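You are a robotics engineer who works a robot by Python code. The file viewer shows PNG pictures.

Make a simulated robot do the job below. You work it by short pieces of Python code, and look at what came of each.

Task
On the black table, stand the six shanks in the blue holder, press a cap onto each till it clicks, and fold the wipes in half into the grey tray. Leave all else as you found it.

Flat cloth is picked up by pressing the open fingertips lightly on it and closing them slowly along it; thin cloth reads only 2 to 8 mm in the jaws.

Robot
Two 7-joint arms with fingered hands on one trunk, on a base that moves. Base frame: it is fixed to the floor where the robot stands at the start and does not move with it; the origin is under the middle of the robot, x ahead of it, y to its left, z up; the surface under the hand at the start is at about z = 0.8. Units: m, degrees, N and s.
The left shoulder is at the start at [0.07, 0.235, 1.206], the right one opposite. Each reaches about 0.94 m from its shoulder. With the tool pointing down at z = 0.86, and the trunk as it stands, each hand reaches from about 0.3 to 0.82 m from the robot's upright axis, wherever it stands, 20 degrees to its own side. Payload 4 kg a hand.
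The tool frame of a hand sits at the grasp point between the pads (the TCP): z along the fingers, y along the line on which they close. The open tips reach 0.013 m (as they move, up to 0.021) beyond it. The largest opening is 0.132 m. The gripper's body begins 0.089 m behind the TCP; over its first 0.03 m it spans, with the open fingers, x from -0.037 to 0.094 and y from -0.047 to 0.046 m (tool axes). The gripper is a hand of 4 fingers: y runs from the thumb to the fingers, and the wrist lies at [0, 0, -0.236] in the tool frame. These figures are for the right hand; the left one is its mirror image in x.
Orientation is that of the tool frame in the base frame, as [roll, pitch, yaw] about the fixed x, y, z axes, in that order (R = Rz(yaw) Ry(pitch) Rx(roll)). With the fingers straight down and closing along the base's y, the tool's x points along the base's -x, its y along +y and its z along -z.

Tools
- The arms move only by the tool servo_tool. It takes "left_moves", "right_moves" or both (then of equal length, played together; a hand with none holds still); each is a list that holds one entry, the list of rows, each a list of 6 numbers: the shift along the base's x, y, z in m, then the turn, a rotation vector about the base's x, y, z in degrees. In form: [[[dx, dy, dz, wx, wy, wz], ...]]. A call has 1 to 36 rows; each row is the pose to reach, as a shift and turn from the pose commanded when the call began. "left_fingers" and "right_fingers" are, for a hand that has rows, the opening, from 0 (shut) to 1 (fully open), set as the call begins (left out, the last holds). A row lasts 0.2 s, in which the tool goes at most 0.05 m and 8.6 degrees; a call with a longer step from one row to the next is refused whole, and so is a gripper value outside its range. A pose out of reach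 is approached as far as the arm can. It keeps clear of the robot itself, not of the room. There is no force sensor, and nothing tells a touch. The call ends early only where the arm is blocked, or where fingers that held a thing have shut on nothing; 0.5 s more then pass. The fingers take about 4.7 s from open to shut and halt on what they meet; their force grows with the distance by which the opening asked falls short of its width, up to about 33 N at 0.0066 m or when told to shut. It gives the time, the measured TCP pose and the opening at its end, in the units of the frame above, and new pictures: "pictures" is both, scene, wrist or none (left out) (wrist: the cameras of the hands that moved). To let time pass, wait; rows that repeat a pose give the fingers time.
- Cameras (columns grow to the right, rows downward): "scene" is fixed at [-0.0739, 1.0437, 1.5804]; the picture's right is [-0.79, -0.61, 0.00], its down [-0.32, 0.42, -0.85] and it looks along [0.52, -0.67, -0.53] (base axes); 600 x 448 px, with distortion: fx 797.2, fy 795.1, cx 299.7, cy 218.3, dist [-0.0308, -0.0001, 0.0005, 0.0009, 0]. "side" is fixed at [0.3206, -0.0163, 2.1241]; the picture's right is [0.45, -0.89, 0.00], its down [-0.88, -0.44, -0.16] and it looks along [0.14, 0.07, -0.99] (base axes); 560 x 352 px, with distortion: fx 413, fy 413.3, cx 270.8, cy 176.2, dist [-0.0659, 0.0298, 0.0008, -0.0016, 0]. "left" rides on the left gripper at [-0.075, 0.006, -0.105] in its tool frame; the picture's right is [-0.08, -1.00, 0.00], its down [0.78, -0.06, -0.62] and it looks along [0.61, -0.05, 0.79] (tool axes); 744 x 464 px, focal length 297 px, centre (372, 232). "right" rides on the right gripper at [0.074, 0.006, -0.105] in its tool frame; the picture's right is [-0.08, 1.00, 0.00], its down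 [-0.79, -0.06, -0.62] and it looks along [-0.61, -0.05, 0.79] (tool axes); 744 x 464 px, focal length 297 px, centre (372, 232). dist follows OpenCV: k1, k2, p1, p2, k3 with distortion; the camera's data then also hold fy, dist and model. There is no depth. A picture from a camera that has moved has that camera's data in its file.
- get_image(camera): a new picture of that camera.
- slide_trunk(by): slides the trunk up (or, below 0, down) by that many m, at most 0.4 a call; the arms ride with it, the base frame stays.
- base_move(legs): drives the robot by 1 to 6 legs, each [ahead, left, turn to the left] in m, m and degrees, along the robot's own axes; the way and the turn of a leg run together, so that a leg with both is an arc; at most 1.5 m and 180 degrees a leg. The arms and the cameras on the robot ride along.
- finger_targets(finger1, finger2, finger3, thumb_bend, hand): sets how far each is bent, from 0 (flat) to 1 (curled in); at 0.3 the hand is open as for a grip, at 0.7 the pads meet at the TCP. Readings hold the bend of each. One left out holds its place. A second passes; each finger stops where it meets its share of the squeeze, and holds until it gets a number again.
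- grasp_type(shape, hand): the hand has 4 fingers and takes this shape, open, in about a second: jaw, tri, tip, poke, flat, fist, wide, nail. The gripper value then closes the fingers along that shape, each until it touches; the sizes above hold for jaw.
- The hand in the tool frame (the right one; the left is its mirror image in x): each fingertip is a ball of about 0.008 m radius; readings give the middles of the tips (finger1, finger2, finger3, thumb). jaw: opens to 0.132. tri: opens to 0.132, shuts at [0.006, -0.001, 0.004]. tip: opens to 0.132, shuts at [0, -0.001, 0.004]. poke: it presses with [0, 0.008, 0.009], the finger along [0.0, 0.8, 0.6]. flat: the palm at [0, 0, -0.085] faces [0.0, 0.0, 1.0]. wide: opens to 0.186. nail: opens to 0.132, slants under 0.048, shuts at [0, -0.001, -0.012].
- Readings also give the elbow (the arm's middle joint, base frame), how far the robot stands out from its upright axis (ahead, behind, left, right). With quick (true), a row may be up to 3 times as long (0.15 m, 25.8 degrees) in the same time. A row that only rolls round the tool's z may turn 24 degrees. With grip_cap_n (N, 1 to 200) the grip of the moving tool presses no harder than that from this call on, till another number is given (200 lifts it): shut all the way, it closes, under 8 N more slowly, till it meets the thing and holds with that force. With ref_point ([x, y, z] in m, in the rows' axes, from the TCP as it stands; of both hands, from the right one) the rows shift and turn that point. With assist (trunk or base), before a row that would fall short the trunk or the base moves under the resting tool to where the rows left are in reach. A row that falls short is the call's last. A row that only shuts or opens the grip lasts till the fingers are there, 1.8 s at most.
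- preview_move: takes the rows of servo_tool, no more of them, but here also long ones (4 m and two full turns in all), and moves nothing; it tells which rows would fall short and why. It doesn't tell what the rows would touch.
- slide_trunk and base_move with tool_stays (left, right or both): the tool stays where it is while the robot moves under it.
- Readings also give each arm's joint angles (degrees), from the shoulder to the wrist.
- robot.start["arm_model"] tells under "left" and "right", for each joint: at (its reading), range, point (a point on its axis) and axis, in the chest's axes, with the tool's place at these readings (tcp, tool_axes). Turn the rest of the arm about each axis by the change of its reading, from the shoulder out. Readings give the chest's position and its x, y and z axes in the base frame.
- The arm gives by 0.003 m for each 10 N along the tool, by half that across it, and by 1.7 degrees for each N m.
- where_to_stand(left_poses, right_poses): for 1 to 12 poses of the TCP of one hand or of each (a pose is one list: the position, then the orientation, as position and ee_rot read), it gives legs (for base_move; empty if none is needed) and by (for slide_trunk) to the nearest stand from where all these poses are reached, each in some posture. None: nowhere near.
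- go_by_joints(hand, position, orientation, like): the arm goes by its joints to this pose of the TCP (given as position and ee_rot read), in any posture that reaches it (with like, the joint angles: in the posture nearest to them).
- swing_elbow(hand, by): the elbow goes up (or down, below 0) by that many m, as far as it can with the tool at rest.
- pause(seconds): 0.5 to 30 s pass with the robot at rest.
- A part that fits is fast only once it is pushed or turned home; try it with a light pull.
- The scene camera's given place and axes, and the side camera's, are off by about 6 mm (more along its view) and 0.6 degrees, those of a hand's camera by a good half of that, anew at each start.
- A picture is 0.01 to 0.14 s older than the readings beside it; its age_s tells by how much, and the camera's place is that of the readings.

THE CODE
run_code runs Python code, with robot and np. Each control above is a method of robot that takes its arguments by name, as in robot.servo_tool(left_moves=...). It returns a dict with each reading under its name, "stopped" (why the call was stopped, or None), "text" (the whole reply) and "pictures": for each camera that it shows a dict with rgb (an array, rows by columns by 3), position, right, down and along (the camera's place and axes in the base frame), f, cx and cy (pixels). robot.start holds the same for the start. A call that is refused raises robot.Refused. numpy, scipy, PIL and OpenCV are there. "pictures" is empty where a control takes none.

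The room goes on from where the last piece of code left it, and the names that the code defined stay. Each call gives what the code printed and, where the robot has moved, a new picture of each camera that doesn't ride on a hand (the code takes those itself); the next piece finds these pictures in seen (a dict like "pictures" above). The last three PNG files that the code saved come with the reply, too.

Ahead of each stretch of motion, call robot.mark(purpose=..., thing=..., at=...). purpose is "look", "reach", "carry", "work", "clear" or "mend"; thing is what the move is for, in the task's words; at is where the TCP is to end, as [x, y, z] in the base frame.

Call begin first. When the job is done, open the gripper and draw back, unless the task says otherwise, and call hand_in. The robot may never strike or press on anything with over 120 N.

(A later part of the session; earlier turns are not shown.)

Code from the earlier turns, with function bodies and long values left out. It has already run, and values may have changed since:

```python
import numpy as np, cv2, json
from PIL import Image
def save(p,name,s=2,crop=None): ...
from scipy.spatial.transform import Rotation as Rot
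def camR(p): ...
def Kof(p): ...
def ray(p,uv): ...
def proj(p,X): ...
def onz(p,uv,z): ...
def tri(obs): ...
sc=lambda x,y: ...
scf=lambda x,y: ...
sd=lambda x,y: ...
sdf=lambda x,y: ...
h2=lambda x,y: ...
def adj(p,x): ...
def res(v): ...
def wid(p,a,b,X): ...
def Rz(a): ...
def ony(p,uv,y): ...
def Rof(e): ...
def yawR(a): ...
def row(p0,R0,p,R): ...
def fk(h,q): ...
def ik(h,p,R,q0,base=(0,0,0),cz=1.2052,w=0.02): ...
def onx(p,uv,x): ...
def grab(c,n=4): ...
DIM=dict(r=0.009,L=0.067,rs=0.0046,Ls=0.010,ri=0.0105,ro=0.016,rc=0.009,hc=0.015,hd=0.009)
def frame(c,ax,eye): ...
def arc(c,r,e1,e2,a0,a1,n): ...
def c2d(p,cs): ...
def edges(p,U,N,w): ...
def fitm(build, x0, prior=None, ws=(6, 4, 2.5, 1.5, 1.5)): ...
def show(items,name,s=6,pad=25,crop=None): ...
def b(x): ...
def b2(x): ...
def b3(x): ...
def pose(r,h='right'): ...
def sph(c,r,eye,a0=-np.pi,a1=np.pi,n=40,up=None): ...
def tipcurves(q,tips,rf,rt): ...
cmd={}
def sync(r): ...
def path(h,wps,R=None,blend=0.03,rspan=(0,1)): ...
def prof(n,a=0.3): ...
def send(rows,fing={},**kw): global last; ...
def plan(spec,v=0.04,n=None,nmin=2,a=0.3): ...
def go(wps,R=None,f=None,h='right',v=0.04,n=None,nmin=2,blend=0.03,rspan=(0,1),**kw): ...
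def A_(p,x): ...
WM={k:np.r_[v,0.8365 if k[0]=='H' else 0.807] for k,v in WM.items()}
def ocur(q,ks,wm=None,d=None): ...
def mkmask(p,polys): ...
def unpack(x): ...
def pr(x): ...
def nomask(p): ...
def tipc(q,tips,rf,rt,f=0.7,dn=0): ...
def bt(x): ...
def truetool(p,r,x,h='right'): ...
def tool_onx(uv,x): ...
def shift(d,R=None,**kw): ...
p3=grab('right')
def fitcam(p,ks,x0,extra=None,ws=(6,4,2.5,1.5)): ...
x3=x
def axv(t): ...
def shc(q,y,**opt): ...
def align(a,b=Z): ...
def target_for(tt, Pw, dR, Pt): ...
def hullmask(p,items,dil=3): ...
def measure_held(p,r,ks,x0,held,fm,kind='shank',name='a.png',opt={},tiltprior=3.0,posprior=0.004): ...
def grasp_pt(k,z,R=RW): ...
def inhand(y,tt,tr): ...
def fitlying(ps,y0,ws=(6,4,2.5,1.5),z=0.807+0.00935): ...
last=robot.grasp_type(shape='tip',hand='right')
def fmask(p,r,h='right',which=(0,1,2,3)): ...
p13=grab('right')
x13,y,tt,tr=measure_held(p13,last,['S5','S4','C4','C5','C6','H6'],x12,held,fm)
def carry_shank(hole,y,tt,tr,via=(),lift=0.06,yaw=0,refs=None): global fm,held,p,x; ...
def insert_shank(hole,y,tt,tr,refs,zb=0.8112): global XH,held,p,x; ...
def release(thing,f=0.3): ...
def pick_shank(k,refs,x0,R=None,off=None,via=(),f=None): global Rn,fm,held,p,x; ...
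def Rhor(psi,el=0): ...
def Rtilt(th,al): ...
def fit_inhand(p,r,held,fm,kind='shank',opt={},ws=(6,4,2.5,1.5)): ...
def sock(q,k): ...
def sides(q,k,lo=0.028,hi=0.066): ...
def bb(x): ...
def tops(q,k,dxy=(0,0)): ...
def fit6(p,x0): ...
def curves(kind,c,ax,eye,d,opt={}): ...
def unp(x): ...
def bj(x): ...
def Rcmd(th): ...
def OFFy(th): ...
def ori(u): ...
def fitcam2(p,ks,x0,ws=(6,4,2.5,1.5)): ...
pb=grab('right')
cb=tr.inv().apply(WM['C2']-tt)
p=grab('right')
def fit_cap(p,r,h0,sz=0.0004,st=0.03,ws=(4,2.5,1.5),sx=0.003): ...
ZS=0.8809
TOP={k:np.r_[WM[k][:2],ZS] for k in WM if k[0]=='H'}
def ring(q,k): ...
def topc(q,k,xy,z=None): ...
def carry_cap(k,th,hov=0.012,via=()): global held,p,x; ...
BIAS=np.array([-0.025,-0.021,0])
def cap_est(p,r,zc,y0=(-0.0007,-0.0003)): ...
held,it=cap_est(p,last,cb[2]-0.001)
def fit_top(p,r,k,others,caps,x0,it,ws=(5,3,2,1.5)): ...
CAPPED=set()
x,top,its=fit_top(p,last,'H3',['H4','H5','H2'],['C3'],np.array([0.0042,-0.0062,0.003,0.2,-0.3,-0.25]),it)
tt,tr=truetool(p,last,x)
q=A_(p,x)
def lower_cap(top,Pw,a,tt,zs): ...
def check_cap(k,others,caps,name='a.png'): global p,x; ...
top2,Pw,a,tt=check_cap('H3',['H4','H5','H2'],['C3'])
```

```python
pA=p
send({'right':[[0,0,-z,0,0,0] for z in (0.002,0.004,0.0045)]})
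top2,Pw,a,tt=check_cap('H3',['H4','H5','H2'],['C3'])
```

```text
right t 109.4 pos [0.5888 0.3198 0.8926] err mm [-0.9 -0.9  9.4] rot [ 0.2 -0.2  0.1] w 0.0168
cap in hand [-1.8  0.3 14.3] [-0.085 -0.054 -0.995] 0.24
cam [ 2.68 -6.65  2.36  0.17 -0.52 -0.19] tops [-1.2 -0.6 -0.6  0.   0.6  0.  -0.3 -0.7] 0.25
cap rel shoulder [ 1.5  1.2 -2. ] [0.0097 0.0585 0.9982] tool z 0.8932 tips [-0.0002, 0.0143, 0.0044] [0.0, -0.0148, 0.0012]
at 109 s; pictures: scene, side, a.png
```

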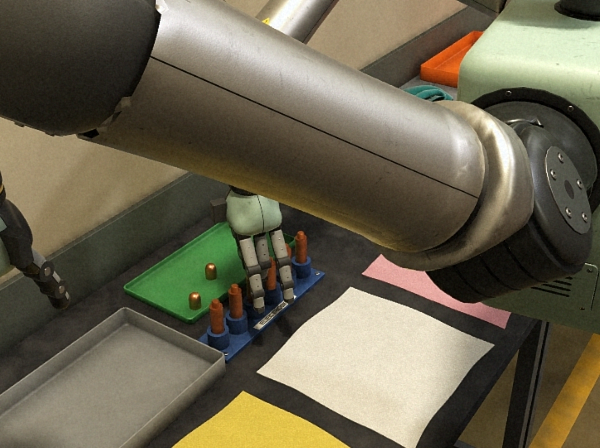

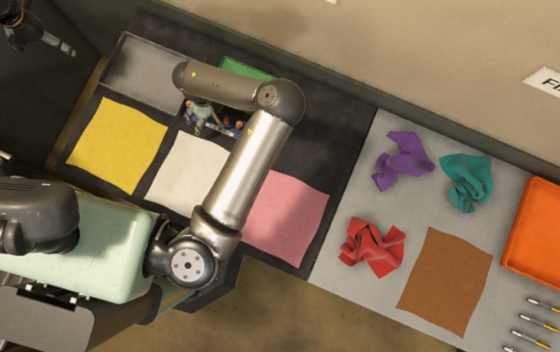

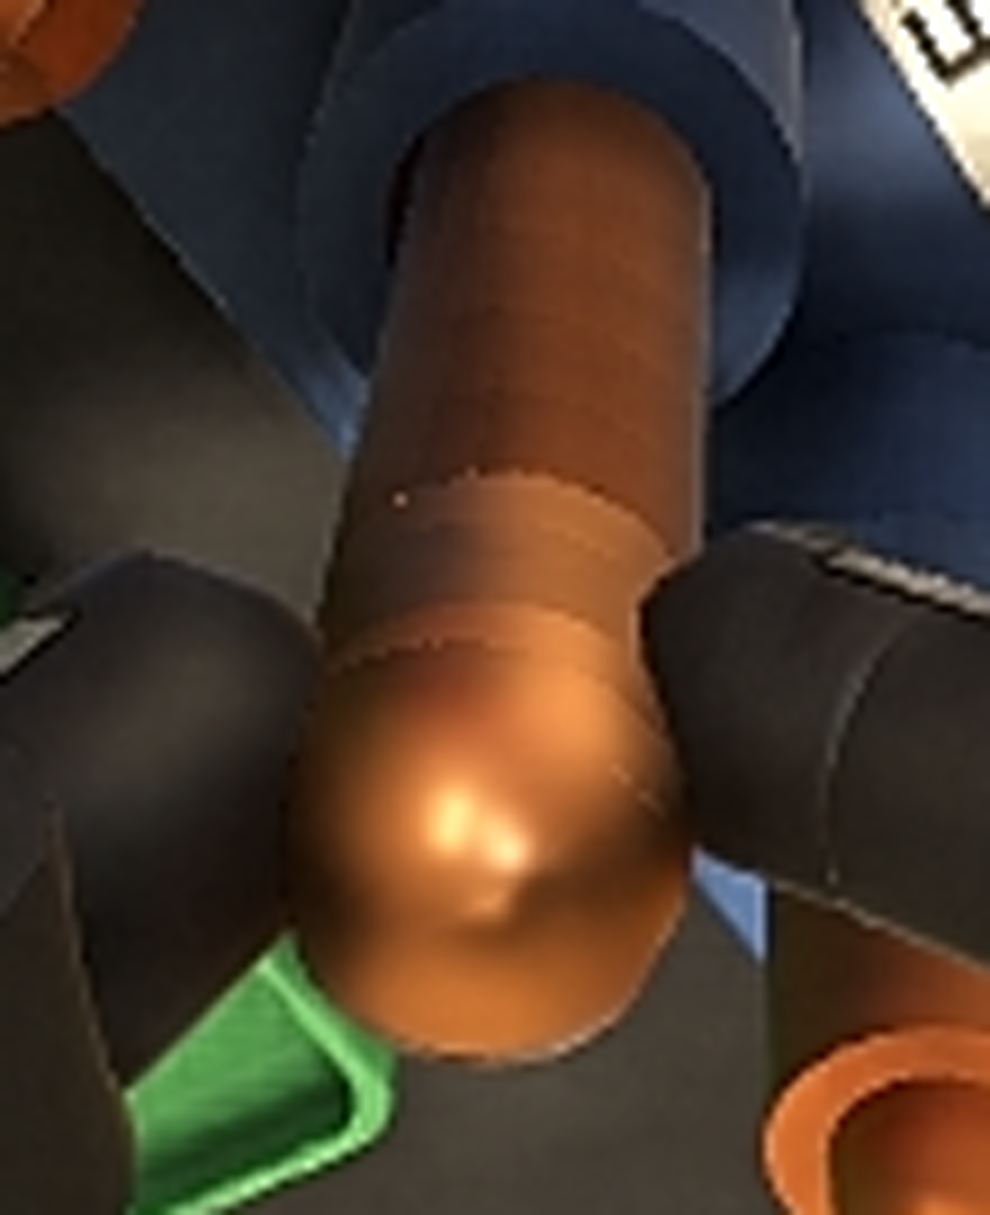

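```python
pB=p
send({'right':[[0,0,z,0,0,0] for z in (0.005,0.010,0.013)]})
p=grab('right')
def strip(ps,name='a.png',s=6,c=(315,140,415,275)): Image.fromarray(np.hstack([cv2.resize(z['rgb'][c[1]:c[3],c[0]:c[2]],None,fx=s,fy=s,interpolation=cv2.INTER_CUBIC) for z in ps])).save(name)
strip([pB,p],s=7)
```

```text
right t 110.5 pos [0.5881 0.3191 0.8979] err mm [-1.6 -1.6  1.7] rot [0.1 0.  0.1] w 0.0165
at 110 s; pictures: scene, side, a.png
```

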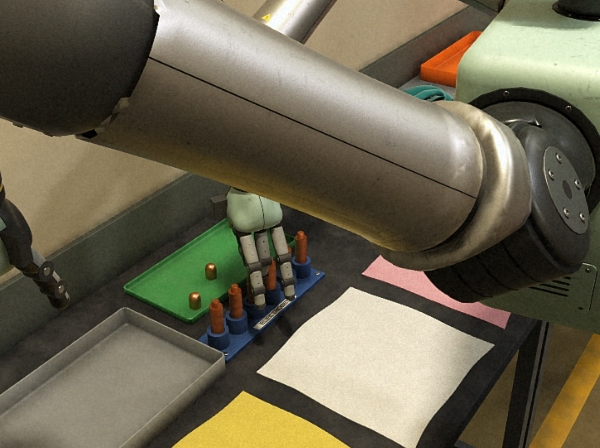

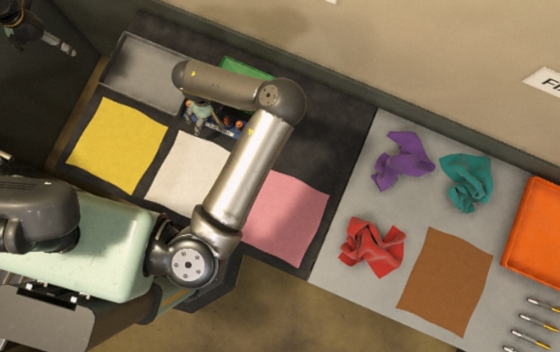

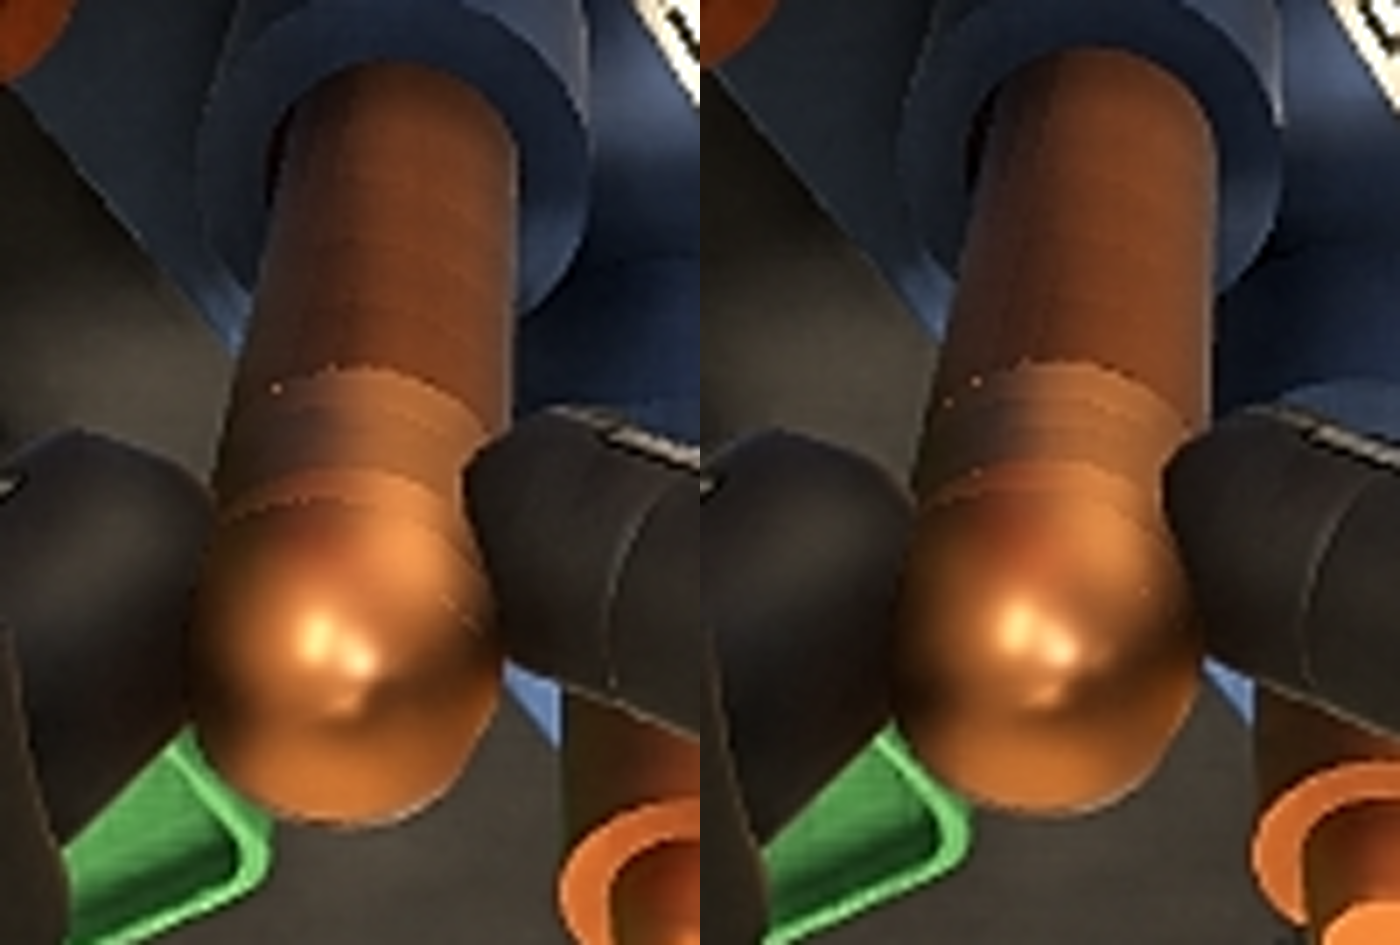

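```python
def set_release():
    robot.mark(purpose='clear',thing='cap',at=list(cmd['right'][0]+[0,0,0.04]))
    send({'right':[[0,0,-0.003,0,0,0],[0,0,-0.0042,0,0,0]]})
    send({'right':[[0]*6]},{'right':0.27},grip_cap_n=22)
set_release();CAPPED.add('H3')
def OFFy(th): return np.array([np.interp(th,[5,58,93,180],[.0055,.0054,.006,.0048]),np.interp(th,[5,58,93,180],[.0036,.0048,.0052,.0075]),-0.0028])
def X0y(th): return np.array([np.interp(th,[5,63,93,180],[.0007,.003,.006,.005]),np.interp(th,[5,63,93,180],[-.0055,-.0064,-.0058,-.002]),np.interp(th,[5,63,93,180],[.0032,.0026,.003,.006]),0.1,-0.1,-0.1])
def pick_cap(k,th,refs,via=(),rspan=(0.15,0.75),stop=0.0):
    global p,x,held,cb
    g=grasp_pt(k,0.8222,yawR(th)); gp=g+OFFy(th); c0=cmd['right'][0]
    robot.mark(purpose='reach',thing='cap',at=list(g))
    rows=plan({'right':dict(wps=[np.r_[c0[:2],0.945]]+[np.r_[v,0.945] for v in via]+[np.r_[gp[:2],0.94],gp+[0,0,stop]],R=Rcmd(th),rspan=rspan,blend=0.025)},v=0.035)
    pv=robot.preview_move(right_moves=[[list(z) for z in rows['right']]])['text'];assert pv.startswith('every'),pv
    send(rows)
    p=grab('right');p['mask']=fmask(p,last)
    x,e=fitcam2(p,[k]+refs,X0y(th));tt,tr=truetool(p,last,x);cb=tr.inv().apply(WM[k]-tt);print('cam',(x*[1e3,1e3,1e3,1,1,1]).round(2),'cap in tool',(cb*1e3).round(1),round(e,2),'OFF',cmd['right'][0]-tt)
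    show(ocur(A_(p,x),[k]+refs),'b.png',crop=(100,50,644,400),s=2)
    assert e<0.4
    return tt,tr
def pinch_cap(k,tt,tr):
    global p,held
    dl=grasp_pt(k,0.8222,tr)-tt; assert np.linalg.norm(dl)<0.0045
    if np.linalg.norm(dl)<0.0012: send({'right':[[0]*6]},{'right':0.0}); dl*=0
    else: send({'right':[np.r_[dl,0,0,0]]*6},{'right':0.0})
    print(last['right_fingertips']); assert 0.0145<last['right_gripper_width']<0.0195
    p=grab('right');held,it=cap_est(p,last,cb[2]+dl[2]-0.001)
def carry_cap(k,th,others,caps,hov=0.012,via=(),rspan=(0.3,0.92)):
    global p,x,held
    R=Rcmd(th); R=align(yawR(th).apply(held[1]))*R; c0=cmd['right'][0]
    pt=TOP[k]+[0,0,0.0095+hov]-R.apply(held[0])+OFFy(th)
    robot.mark(purpose='carry',thing='cap',at=list(pt-[0,0,0.0095+hov]))
    rows=plan({'right':dict(wps=[np.r_[c0[:2],0.945]]+[np.r_[v,0.945] for v in via]+[np.r_[pt[:2],0.945],pt],R=R,rspan=rspan,blend=[0.025]*(1+len(via))+[0.018])},v=0.035)
    pv=robot.preview_move(right_moves=[[list(z) for z in rows['right']]])['text'];assert pv.startswith('every'),pv
    send(rows)
    p=grab('right');held,it=cap_est(p,last,held[0][2],held[0][:2])
    x,top,its=fit_top(p,last,k,others,caps,X0y(th)+[0,0,0,0.1,-0.4,-0.1],it)
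    tt,tr=truetool(p,last,x);Pw=tt+tr.apply(held[0]);a=tr.apply(held[1]);print('cap rel shoulder',((Pw-top)*1e3).round(1),a,'OFF',cmd['right'][0]-tt)
    q=A_(p,x);show(its+[(q,curves('cap',Pw,a,q['position'],DIM))],'a.png',crop=(220,20,500,280),s=4)
    return top,Pw,a,tt
tt,tr=pick_cap('C3',-10,['C1','C4','C5','C6'])
pinch_cap('C3',tt,tr)
top,Pw,a,tt=carry_cap('H2',63,['H3','H4','H1'],['C1'])
```

```text
right t 111.0 pos [0.5878 0.3194 0.8941] err mm [-1.9 -1.3  2.1] rot [0.1 0.  0.1] w 0.0165
right t 112.7 pos [0.5881 0.3192 0.8943] err mm [-1.6 -1.5  2.3] rot [0.1 0.1 0.1] w 0.0353
right t 117.1 pos [0.7132 0.2853 0.8214] err mm [-1.8 -1.4  2. ] rot [-0.1  0.1 -0.1] w 0.0353
cam [ 1.25 -5.39  4.36  0.09  0.55  0.33] cap in tool [ 0.2 -1.  15.1] 0.23 OFF [ 0.0052  0.0032 -0.0019]
right t 119.0 pos [0.7134 0.2853 0.8213] err mm [-1.6 -1.4  1.9] rot [-0.1  0.1 -0.1] w 0.016
[[0.0235, 0.0911, -0.0026], [0.0005, 0.0131, 0.0037], [-0.0225, 0.0907, -0.0027], [0.0005, -0.0166, 0.0025]]
cap in hand [ 1.1 -1.8 14.1] [-0.022 -0.051 -0.998] 0.19
right t 123.2 pos [0.5857 0.3656 0.9158] err mm [-1.9 -1.5  2.2] rot [ 0.1  0.1 -0.2] w 0.0157
cap in hand [ 0.5 -1.7 14.1] [-0.024 -0.052 -0.998] 0.19
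cam [ 2.92 -5.48  2.97 -0.19 -0.4  -0.22] tops [-0.4 -0.5  0.   0.  -0.3  0.7  0.   0. ] 0.19
cap rel shoulder [ 0.8  1.6 21.3] [0.0012 0.0013 1.    ] OFF [ 0.0051  0.0044 -0.0026]
at 123 s; pictures: scene, side, b.png, a.png
```

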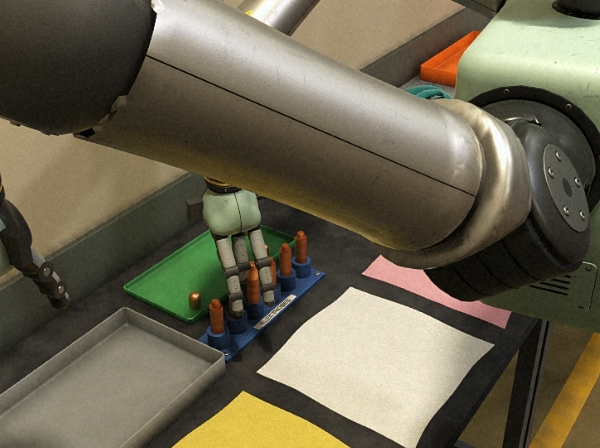

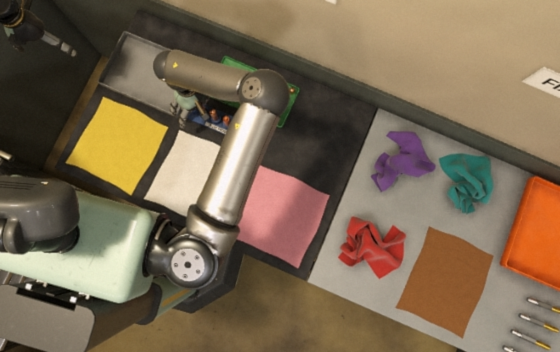

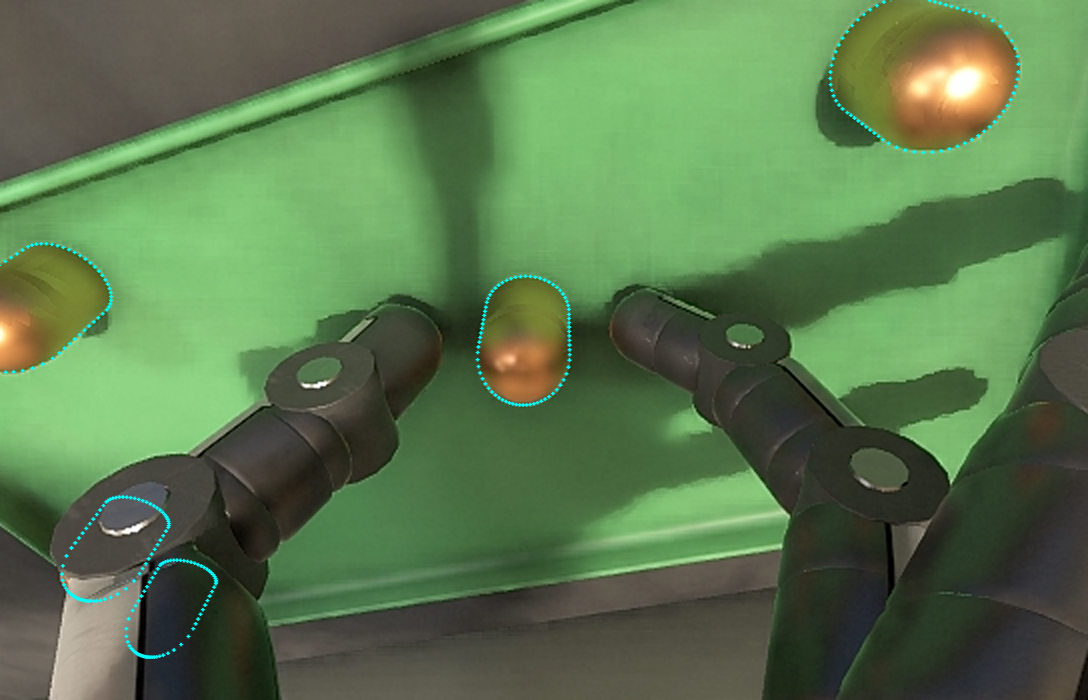

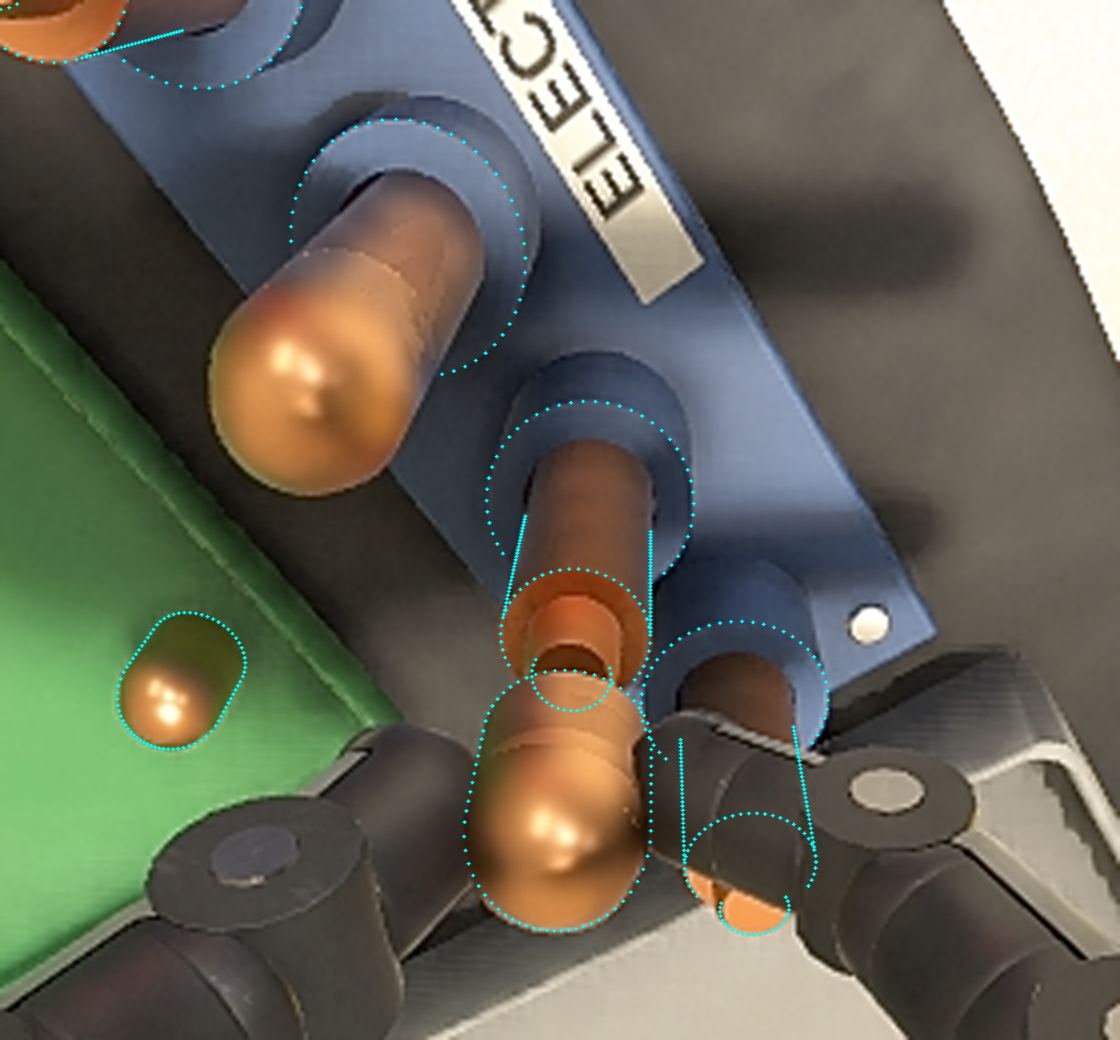

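```python
def seat_cap(k,others,caps,top,Pw,a,tt):
    global p
    h0=Pw[2]-top[2]
    lower_cap(top,Pw,a,tt,[h0-0.003,0.0145,0.0105,0.007,0.0045])
    top2,Pw,a,tt=check_cap(k,others,caps,name=None);pa_=p
    d=Pw-top2
    if np.linalg.norm(d[:2])>0.0012 or a[2]<0.997 or d[2]>0.006: strip([pa_],s=7); raise Exception('check alignment')
    robot.mark(purpose='work',thing='cap',at=list(cmd['right'][0]-[0,0,d[2]]))
    T_=d[2]+0.0105
    send({'right':[[0,0,-T_*u,0,0,0] for u in (0.2,0.42,0.64,0.85,1)]},grip_cap_n=30)
    pb_=grab('right')
    send({'right':[[0,0,z,0,0,0] for z in (0.005,0.0105,0.014)]})
    p=grab('right');strip([pa_,pb_,p],s=5)
seat_cap('H2',['H3','H4','H1'],['C1'],top,Pw,a,tt)
```

```text
right t 124.5 pos [0.5851 0.3645 0.8987] err mm [-1.7 -0.9  1.9] rot [-0.   0.2 -0.2] w 0.0157
cap in hand [ 0.6 -1.5 14.1] [-0.027 -0.047 -0.999] 0.14
cam [ 3.15 -5.4   2.75 -0.19 -0.4  -0.22] tops [-0.4 -0.4  0.   0.  -0.4  0.7 -0.3 -0.1] 0.16
cap rel shoulder [-0.3  0.4  4.4] [-0.0013  0.0079  1.    ] tool z 0.8993 tips [0.0005, 0.0131, 0.0037] [0.0005, -0.0166, 0.0025]
right t 125.8 pos [0.5857 0.3654 0.8916] err mm [-1.1 -0.   9.7] rot [ 0.3 -0.  -0.3] w 0.0165
right t 126.8 pos [0.5846 0.3638 0.8972] err mm [-2.2 -1.6  1.3] rot [ 0.1  0.3 -0.2] w 0.0165
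at 127 s; pictures: scene, side, a.png
```

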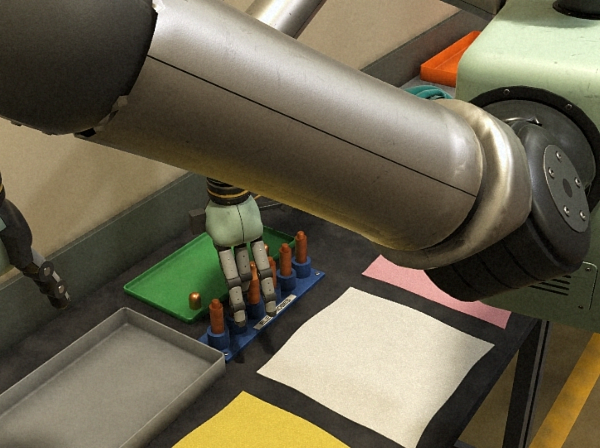

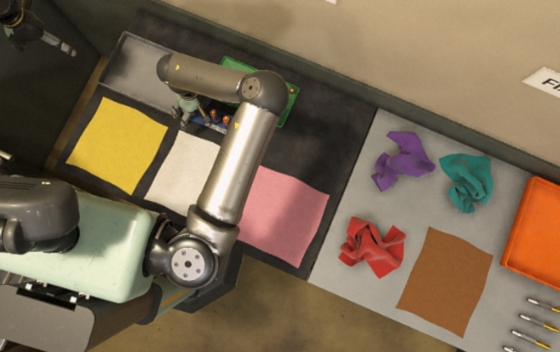

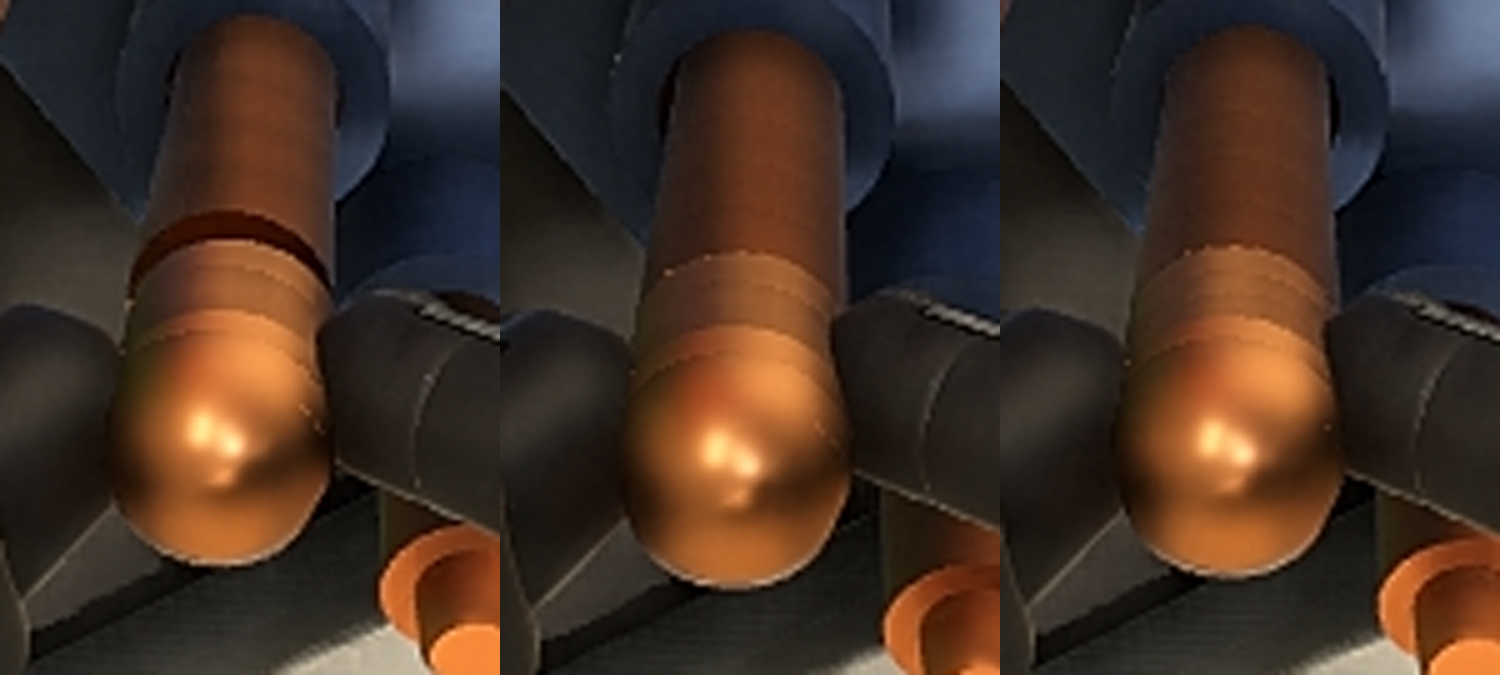

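```python
set_release();CAPPED.add('H2')
tt,tr=pick_cap('C4',5,['C5','C6'])
pinch_cap('C4',tt,tr)
top,Pw,a,tt=carry_cap('H6',63,['H5','H4'],[])
```

```text
right t 127.7 pos [0.5855 0.3645 0.8931] err mm [-1.3 -0.9  1.4] rot [ 0.1  0.3 -0.2] w 0.0162
right t 129.3 pos [0.5853 0.3645 0.894 ] err mm [-1.5 -0.9  2.3] rot [ 0.1  0.2 -0.2] w 0.0364
right t 133.0 pos [0.6805 0.1872 0.8214] err mm [-1.9 -1.8  2. ] rot [ 0.1  0.1 -0. ] w 0.0367
cam [ 0.05 -5.51  3.44  0.1  -0.1  -0.1 ] cap in tool [ 0.1 -0.3 15.6] 0.23 OFF [ 0.0053  0.0042 -0.0025]
right t 134.9 pos [0.6806 0.1872 0.8215] err mm [-1.8 -1.8  2.1] rot [ 0.1  0.1 -0. ] w 0.0165
[[0.0231, 0.0926, -0.0038], [0.0008, 0.0141, 0.004], [-0.0232, 0.0901, -0.0021], [0.0004, -0.0162, 0.0022]]
cap in hand [ 0.5 -0.6 14.7] [-0.022 -0.029 -0.999] 0.18
right t 138.2 pos [0.5962 0.192  0.9161] err mm [-2.  -2.   1.9] rot [-0.2  0.2 -0. ] w 0.0165
cap in hand [ 0.1 -0.3 14.7] [-0.023 -0.036 -0.999] 0.16
cam [ 2.5  -6.79  2.78  0.2  -0.5  -0.2 ] tops [ 0.2 -0.9  0.6 -0.5 -0.4  0. ] 0.18
cap rel shoulder [-0.2  0.8 20.9] [ 0.0046 -0.0028  1.    ] OFF [ 0.0052  0.0055 -0.0022]
at 138 s; pictures: scene, side, b.png, a.png
```

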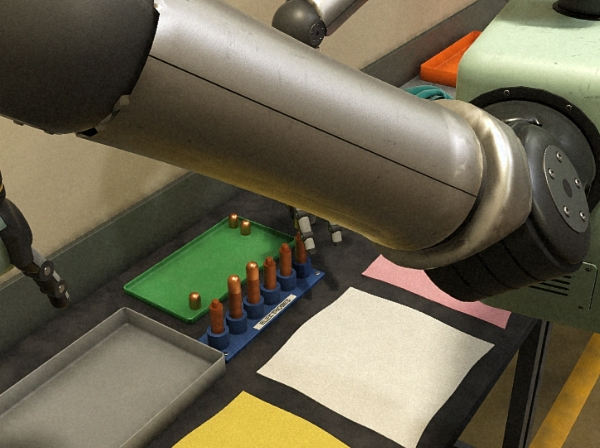

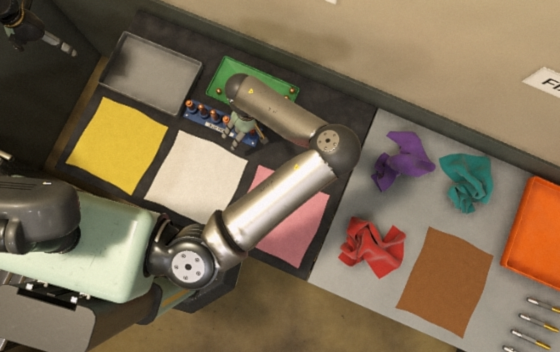

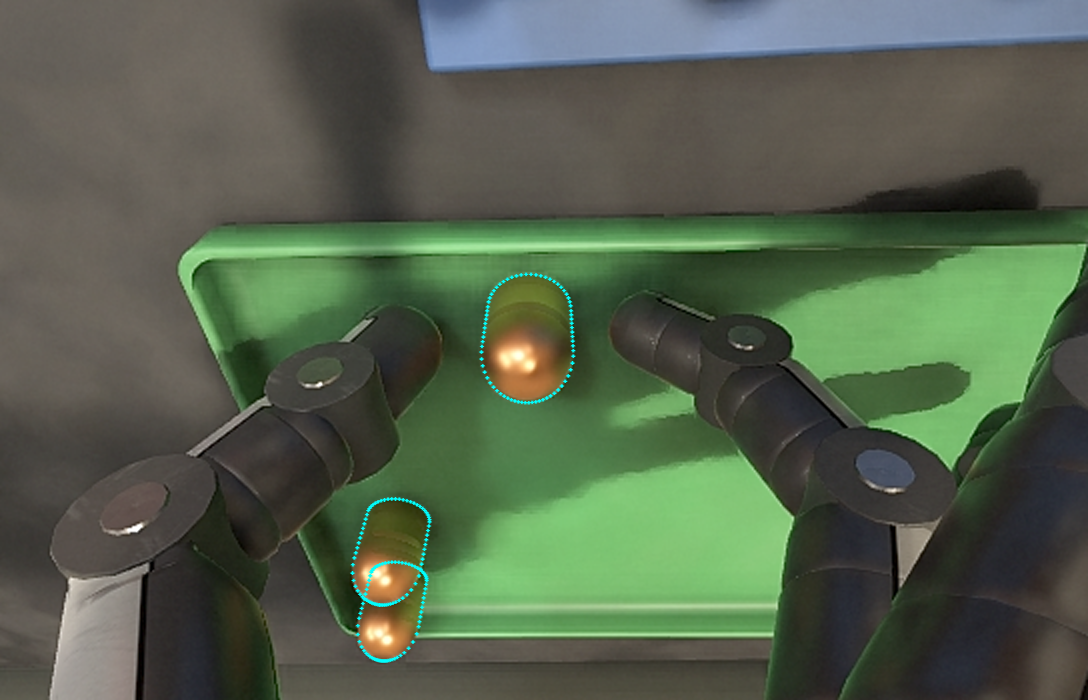

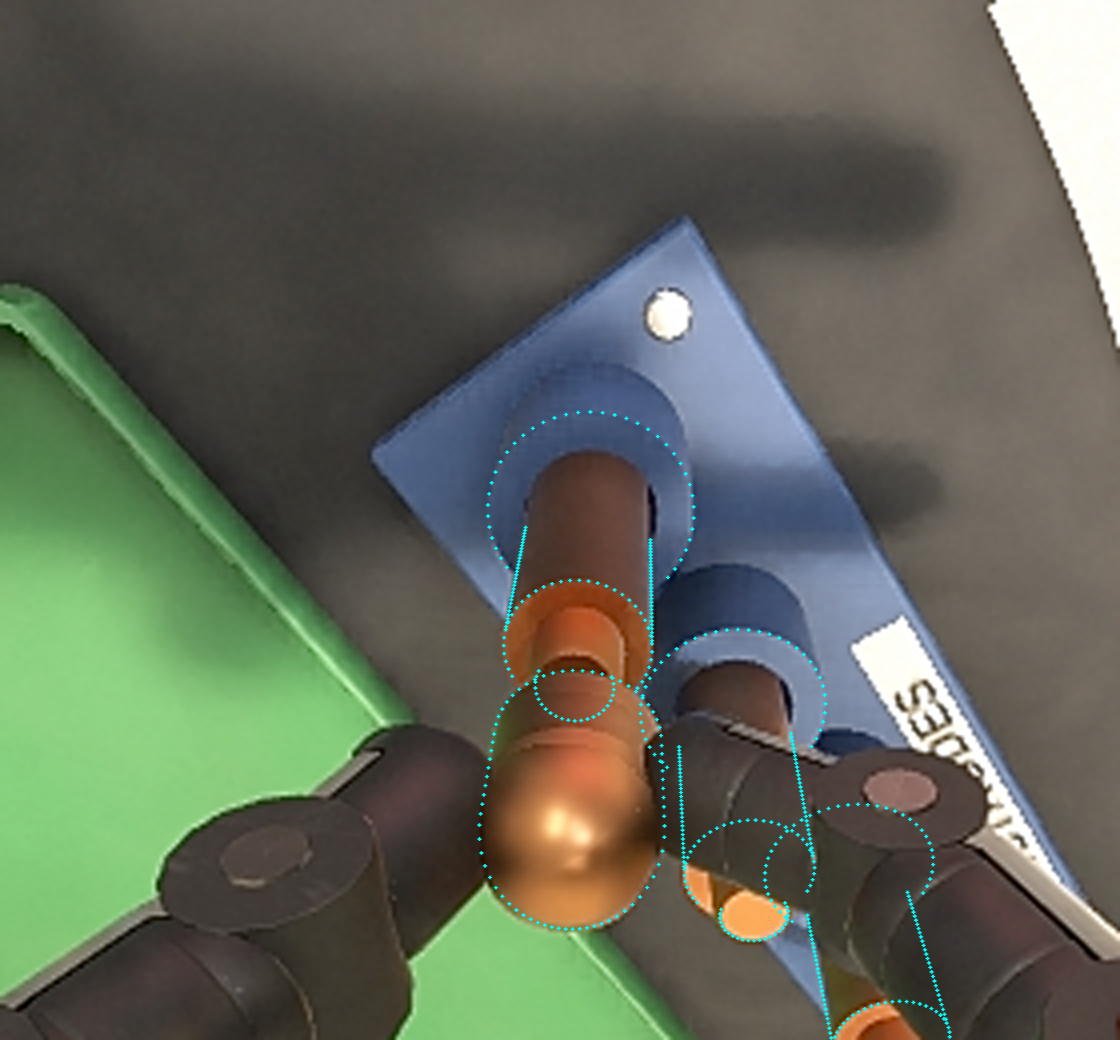

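```python
seat_cap('H6',['H5','H4'],[],top,Pw,a,tt)
xb_,e=fitcam2(pb,['C2','C3','C4','C1'],X0y(5))
qa,qb,qc=A_(pb,xb_),A_(p3,x3),A_(p13,x13)
def rimlines(z,d):
    a0,a1=np.array([0.6498,0.3922]),np.array([0.6594,0.1181]);return [np.c_[np.linspace(a0,a1,60)+[d,0],np.full(60,z)]]
A=show([(qa,rimlines(0.815,0)+rimlines(0.815,0.003))],None,crop=(300,130,440,220),s=5)
Bm=show([(qb,rimlines(0.815,0)+rimlines(0.815,0.003))],None,crop=(480,40,620,130),s=5)
def rim2(z,d):
    a0,a1=np.array([0.8077,0.1229]),np.array([0.6594,0.1181]);return [np.c_[np.linspace(a0,a1,60)+[0,d],np.full(60,z)]]
Cm=show([(qc,rim2(0.815,0)+rim2(0.815,0.003))],None,crop=(150,20,290,110),s=5)
Dm=show([(qa,rim2(0.815,0)+rim2(0.815,0.003))],None,crop=(0,190,140,280),s=5)
Image.fromarray(np.vstack([np.hstack([A,Bm]),np.hstack([Cm,Dm])])).save('b.png')
```

```text
right t 139.7 pos [0.5964 0.1916 0.8998] err mm [-1.9 -1.6  1.9] rot [-0.   0.4 -0. ] w 0.0165
cap in hand [ 0.2 -0.6 14.7] [-0.025 -0.029 -0.999] 0.15
cam [ 2.82 -6.83  2.84  0.21 -0.49 -0.21] tops [ 0.3 -1.1  0.5 -0.6 -0.5 -0.1] 0.2
cap rel shoulder [-0.2  0.6  4.5] [-0.002   0.0029  1.    ] tool z 0.9 tips [0.0008, 0.0141, 0.004] [0.0004, -0.0162, 0.0022]
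right t 141.0 pos [0.5974 0.1916 0.8922] err mm [-0.9 -1.6  9.3] rot [ 0.  -0.1 -0. ] w 0.0171
right t 142.0 pos [0.5969 0.1912 0.898 ] err mm [-1.4 -2.   1.1] rot [ 0.   0.3 -0. ] w 0.0168
at 142 s; pictures: scene, side, a.png, b.png
```

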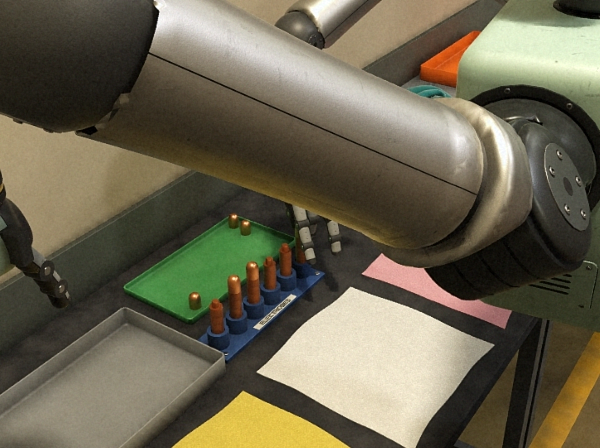

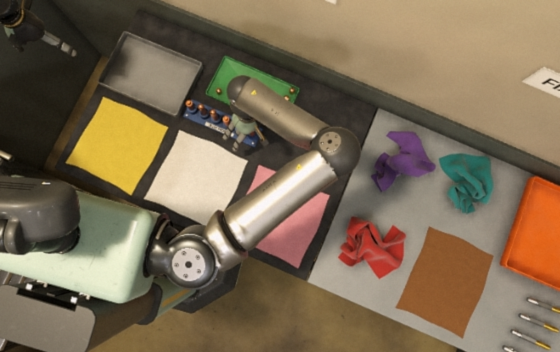

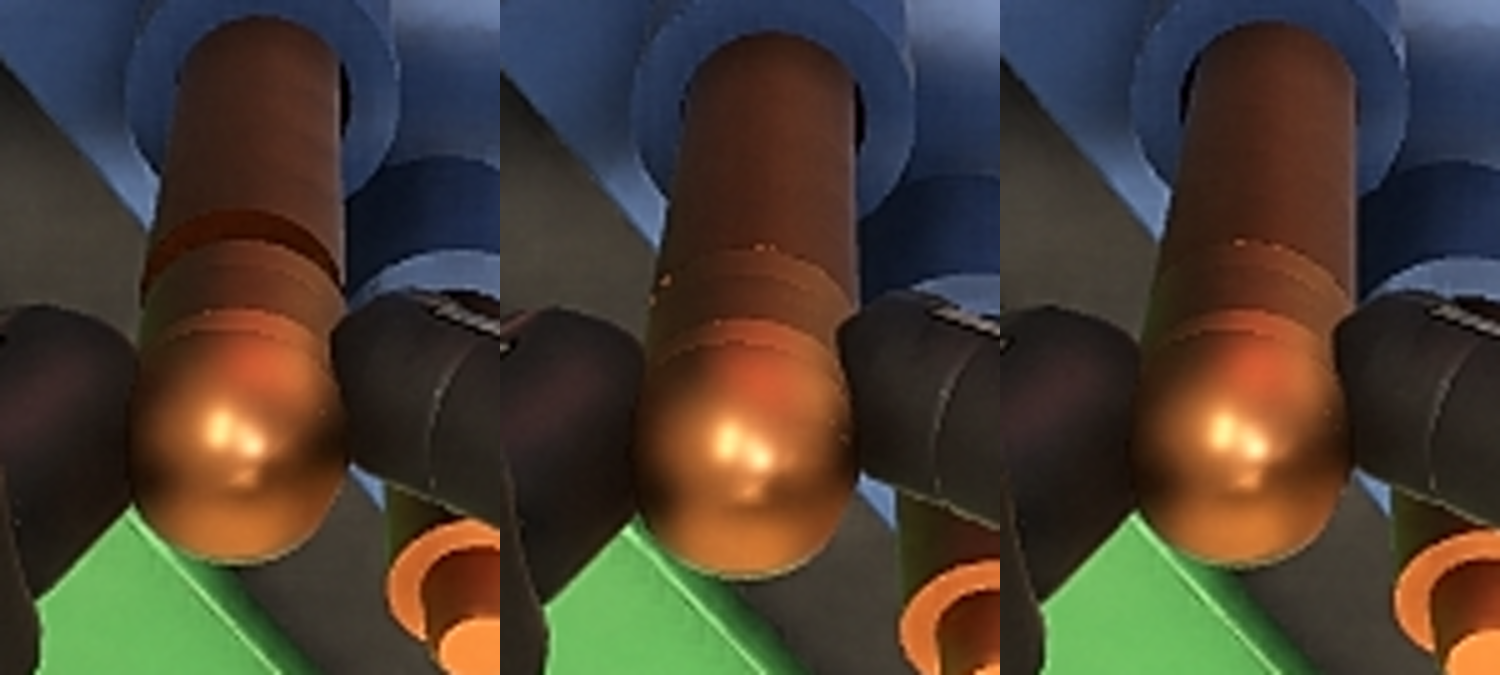

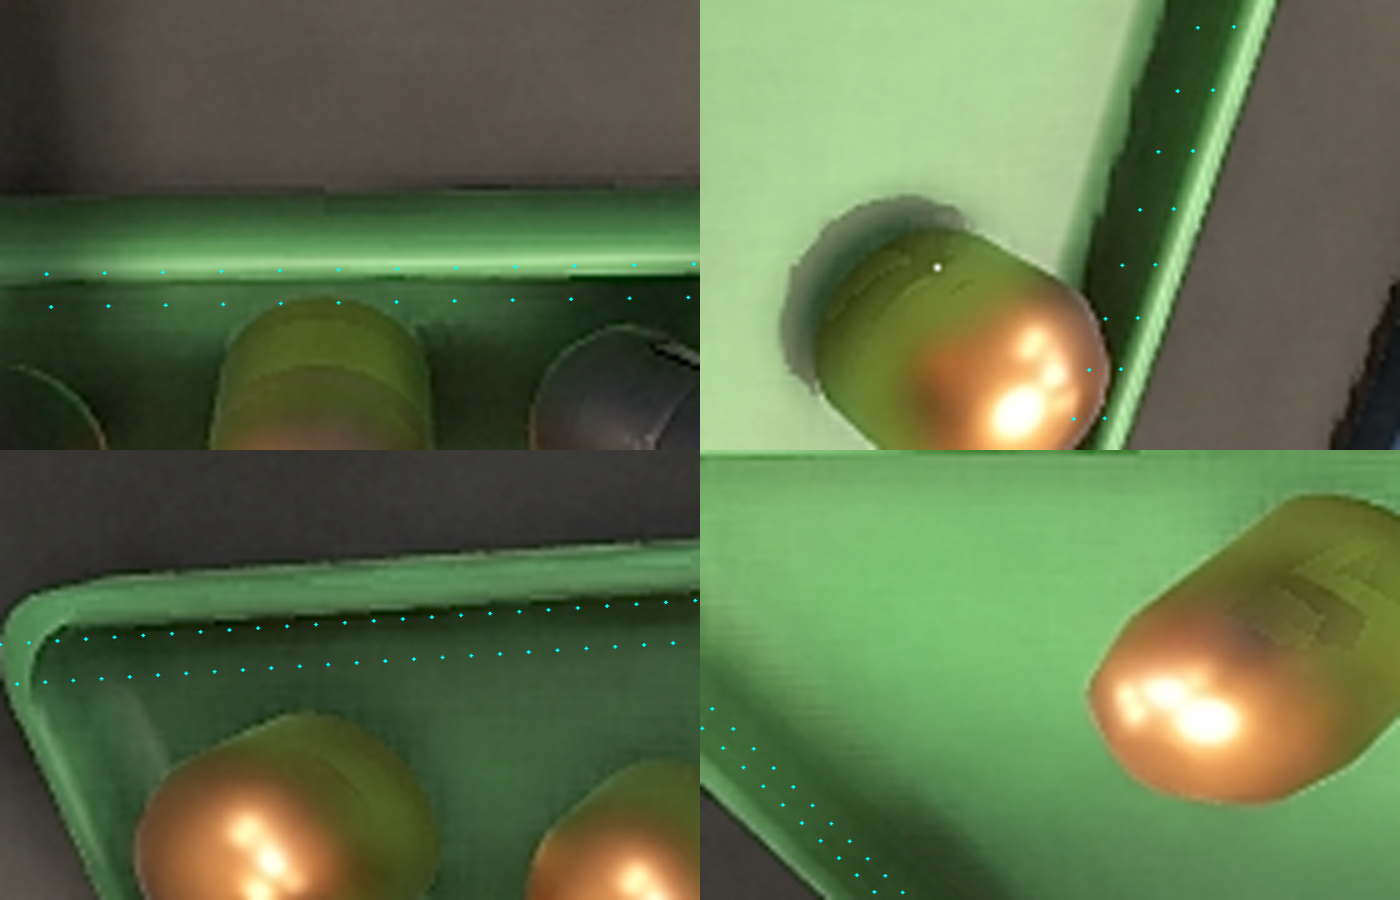

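```python
def set_release(f=0.27):
    robot.mark(purpose='clear',thing='cap',at=list(cmd['right'][0]+[0,0,0.04]))
    send({'right':[[0,0,-0.003,0,0,0],[0,0,-0.0042,0,0,0]]})
    send({'right':[[0]*6]},{'right':f},grip_cap_n=22)
set_release(0.22);CAPPED.add('H6')
tt,tr=pick_cap('C5',123,['C6'],stop=0.03);print(last['right_fingertips'])
```

```text
right t 142.6 pos [0.5972 0.1914 0.8947] err mm [-1.1 -1.8  2. ] rot [ 0.   0.3 -0. ] w 0.0168
right t 144.1 pos [0.597  0.1915 0.8947] err mm [-1.3 -1.7  2. ] rot [ 0.   0.3 -0. ] w 0.028
right t 147.8 pos [0.7563 0.147  0.8516] err mm [-1.4 -2.3  2.2] rot [-0.1  0.4  0.2] w 0.0277
cam [ 8.73 -3.68  5.89  0.1  -0.1  -0.1 ] cap in tool [ 1.  -1.7 45. ] 0.16 OFF [ 0.0067  0.0058 -0.0018]
[[0.0234, 0.1021, -0.0119], [0.0003, 0.0228, 0.0057], [-0.0227, 0.0961, -0.0066], [-0.0002, -0.0242, 0.0042]]
at 148 s; pictures: scene, side, b.png
```

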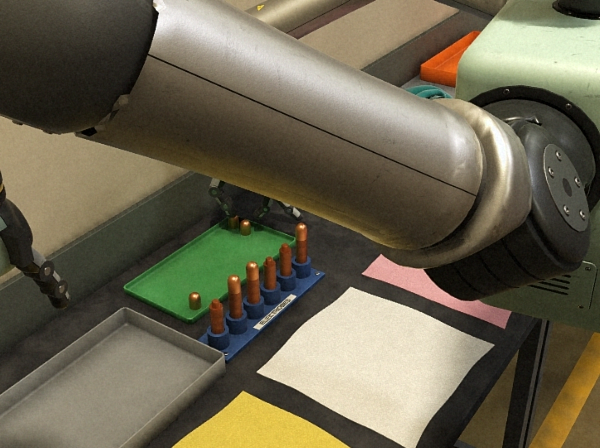

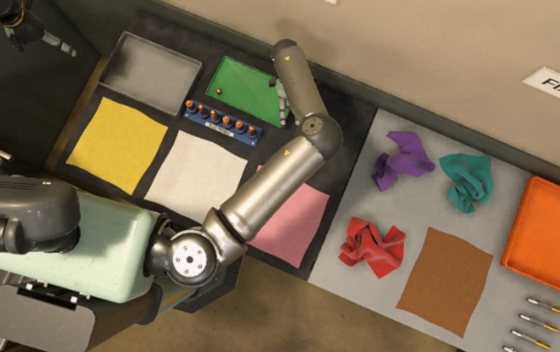

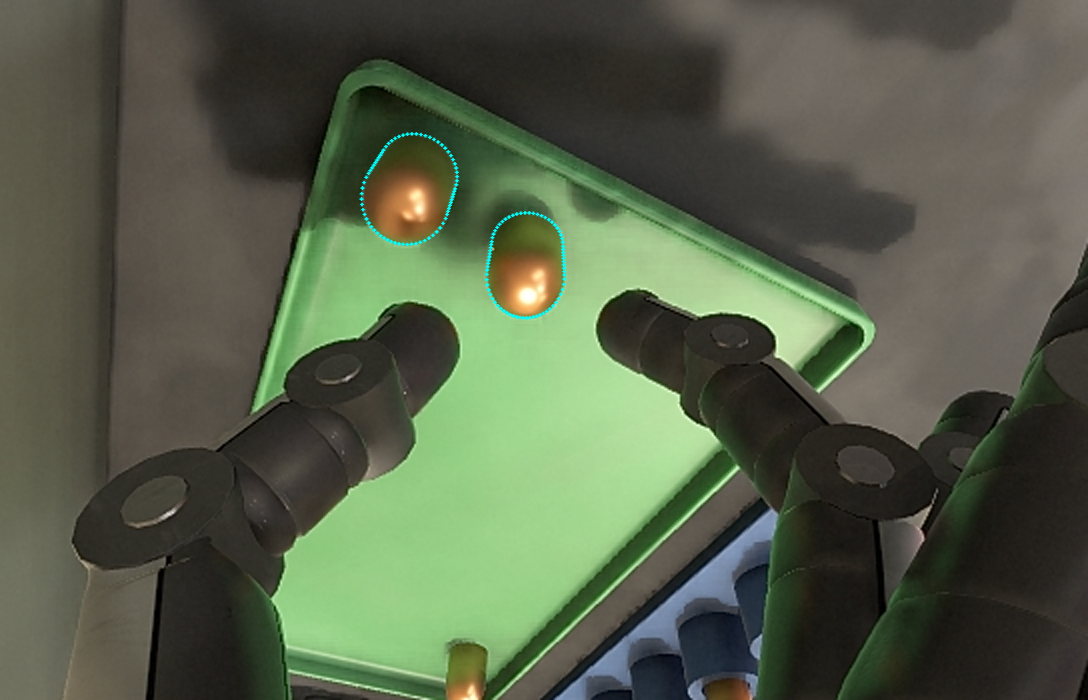

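```python
def down_pinch(k,tt,tr,z,refs):
    global p,x,cb,held
    dl=grasp_pt(k,z,tr)-tt; c0=cmd['right'][0]
    go([c0+[dl[0],dl[1],-0.008],c0+dl],v=0.012,blend=0.007)
    p=grab('right');p['mask']=fmask(p,last)
    x,e=fitcam2(p,[k]+refs,x);tt,tr=truetool(p,last,x);cb=tr.inv().apply(WM[k]-tt);print('cap in tool',(cb*1e3).round(1),round(e,2))
    show(ocur(A_(p,x),[k]+refs),'b.png',crop=(220,100,520,320),s=3)
    assert abs(cb[0])<0.0015 and abs(cb[1]+0.001)<0.002
    send({'right':[[0]*6]},{'right':0.0});print(last['right_fingertips']); assert 0.0135<last['right_gripper_width']<0.0195
    p=grab('right');held,it=cap_est(p,last,cb[2]-0.001)
down_pinch('C5',tt,tr,0.8235,['C6'])
def X0y(th): return np.array([np.interp(th,[5,63,93,123,180],[.0007,.003,.006,.008,.0075]),np.interp(th,[5,63,93,123,180],[-.0055,-.0064,-.0058,-.0042,-.0005]),np.interp(th,[5,63,93,123,180],[.0032,.0026,.003,.005,.008]),0.1,-0.1,-0.1])
def OFFy(th): return np.array([np.interp(th,[5,58,93,123,180],[.0055,.0054,.006,.006,.0052]),np.interp(th,[5,58,93,123,180],[.0036,.0048,.0052,.0056,.0062]),-0.0024])
top,Pw,a,tt=carry_cap('H5',120,['H6','H4','H3'],[])
```

```text
right t 148.9 pos [0.7573 0.1469 0.8235] err mm [-1.6 -2.2  1.8] rot [-0.1  0.4  0.3] w 0.0277
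cap in tool [ 0.2 -0.9 16.8] 0.21
right t 150.4 pos [0.7574 0.147  0.8236] err mm [-1.5 -2.1  1.9] rot [-0.1  0.4  0.3] w 0.0143
[[0.0234, 0.0929, -0.0033], [-0.0006, 0.0144, 0.0055], [-0.0231, 0.0908, -0.0032], [0.0004, -0.0168, 0.0023]]
cap in hand [ 0.4 -1.1 15.9] [ 0.019  0.024 -1.   ] 0.18
right t 153.4 pos [0.594  0.2359 0.9179] err mm [-1.9 -1.6  2.1] rot [-0.2  0.1 -0.2] w 0.0143
cap in hand [ 0.6 -1.4 15.9] [-0.008  0.044 -0.999] 0.19
cam [ 6.73 -4.37  4.27  0.2  -0.5  -0.2 ] tops [ 0.8 -0.1  0.   0.  -0.8  0.1  0.   0. ] 0.18
cap rel shoulder [-0.4  0.2 22. ] [-0.0292  0.01    0.9995] OFF [ 0.0058  0.0054 -0.0029]
at 153 s; pictures: scene, side, b.png, a.png
```

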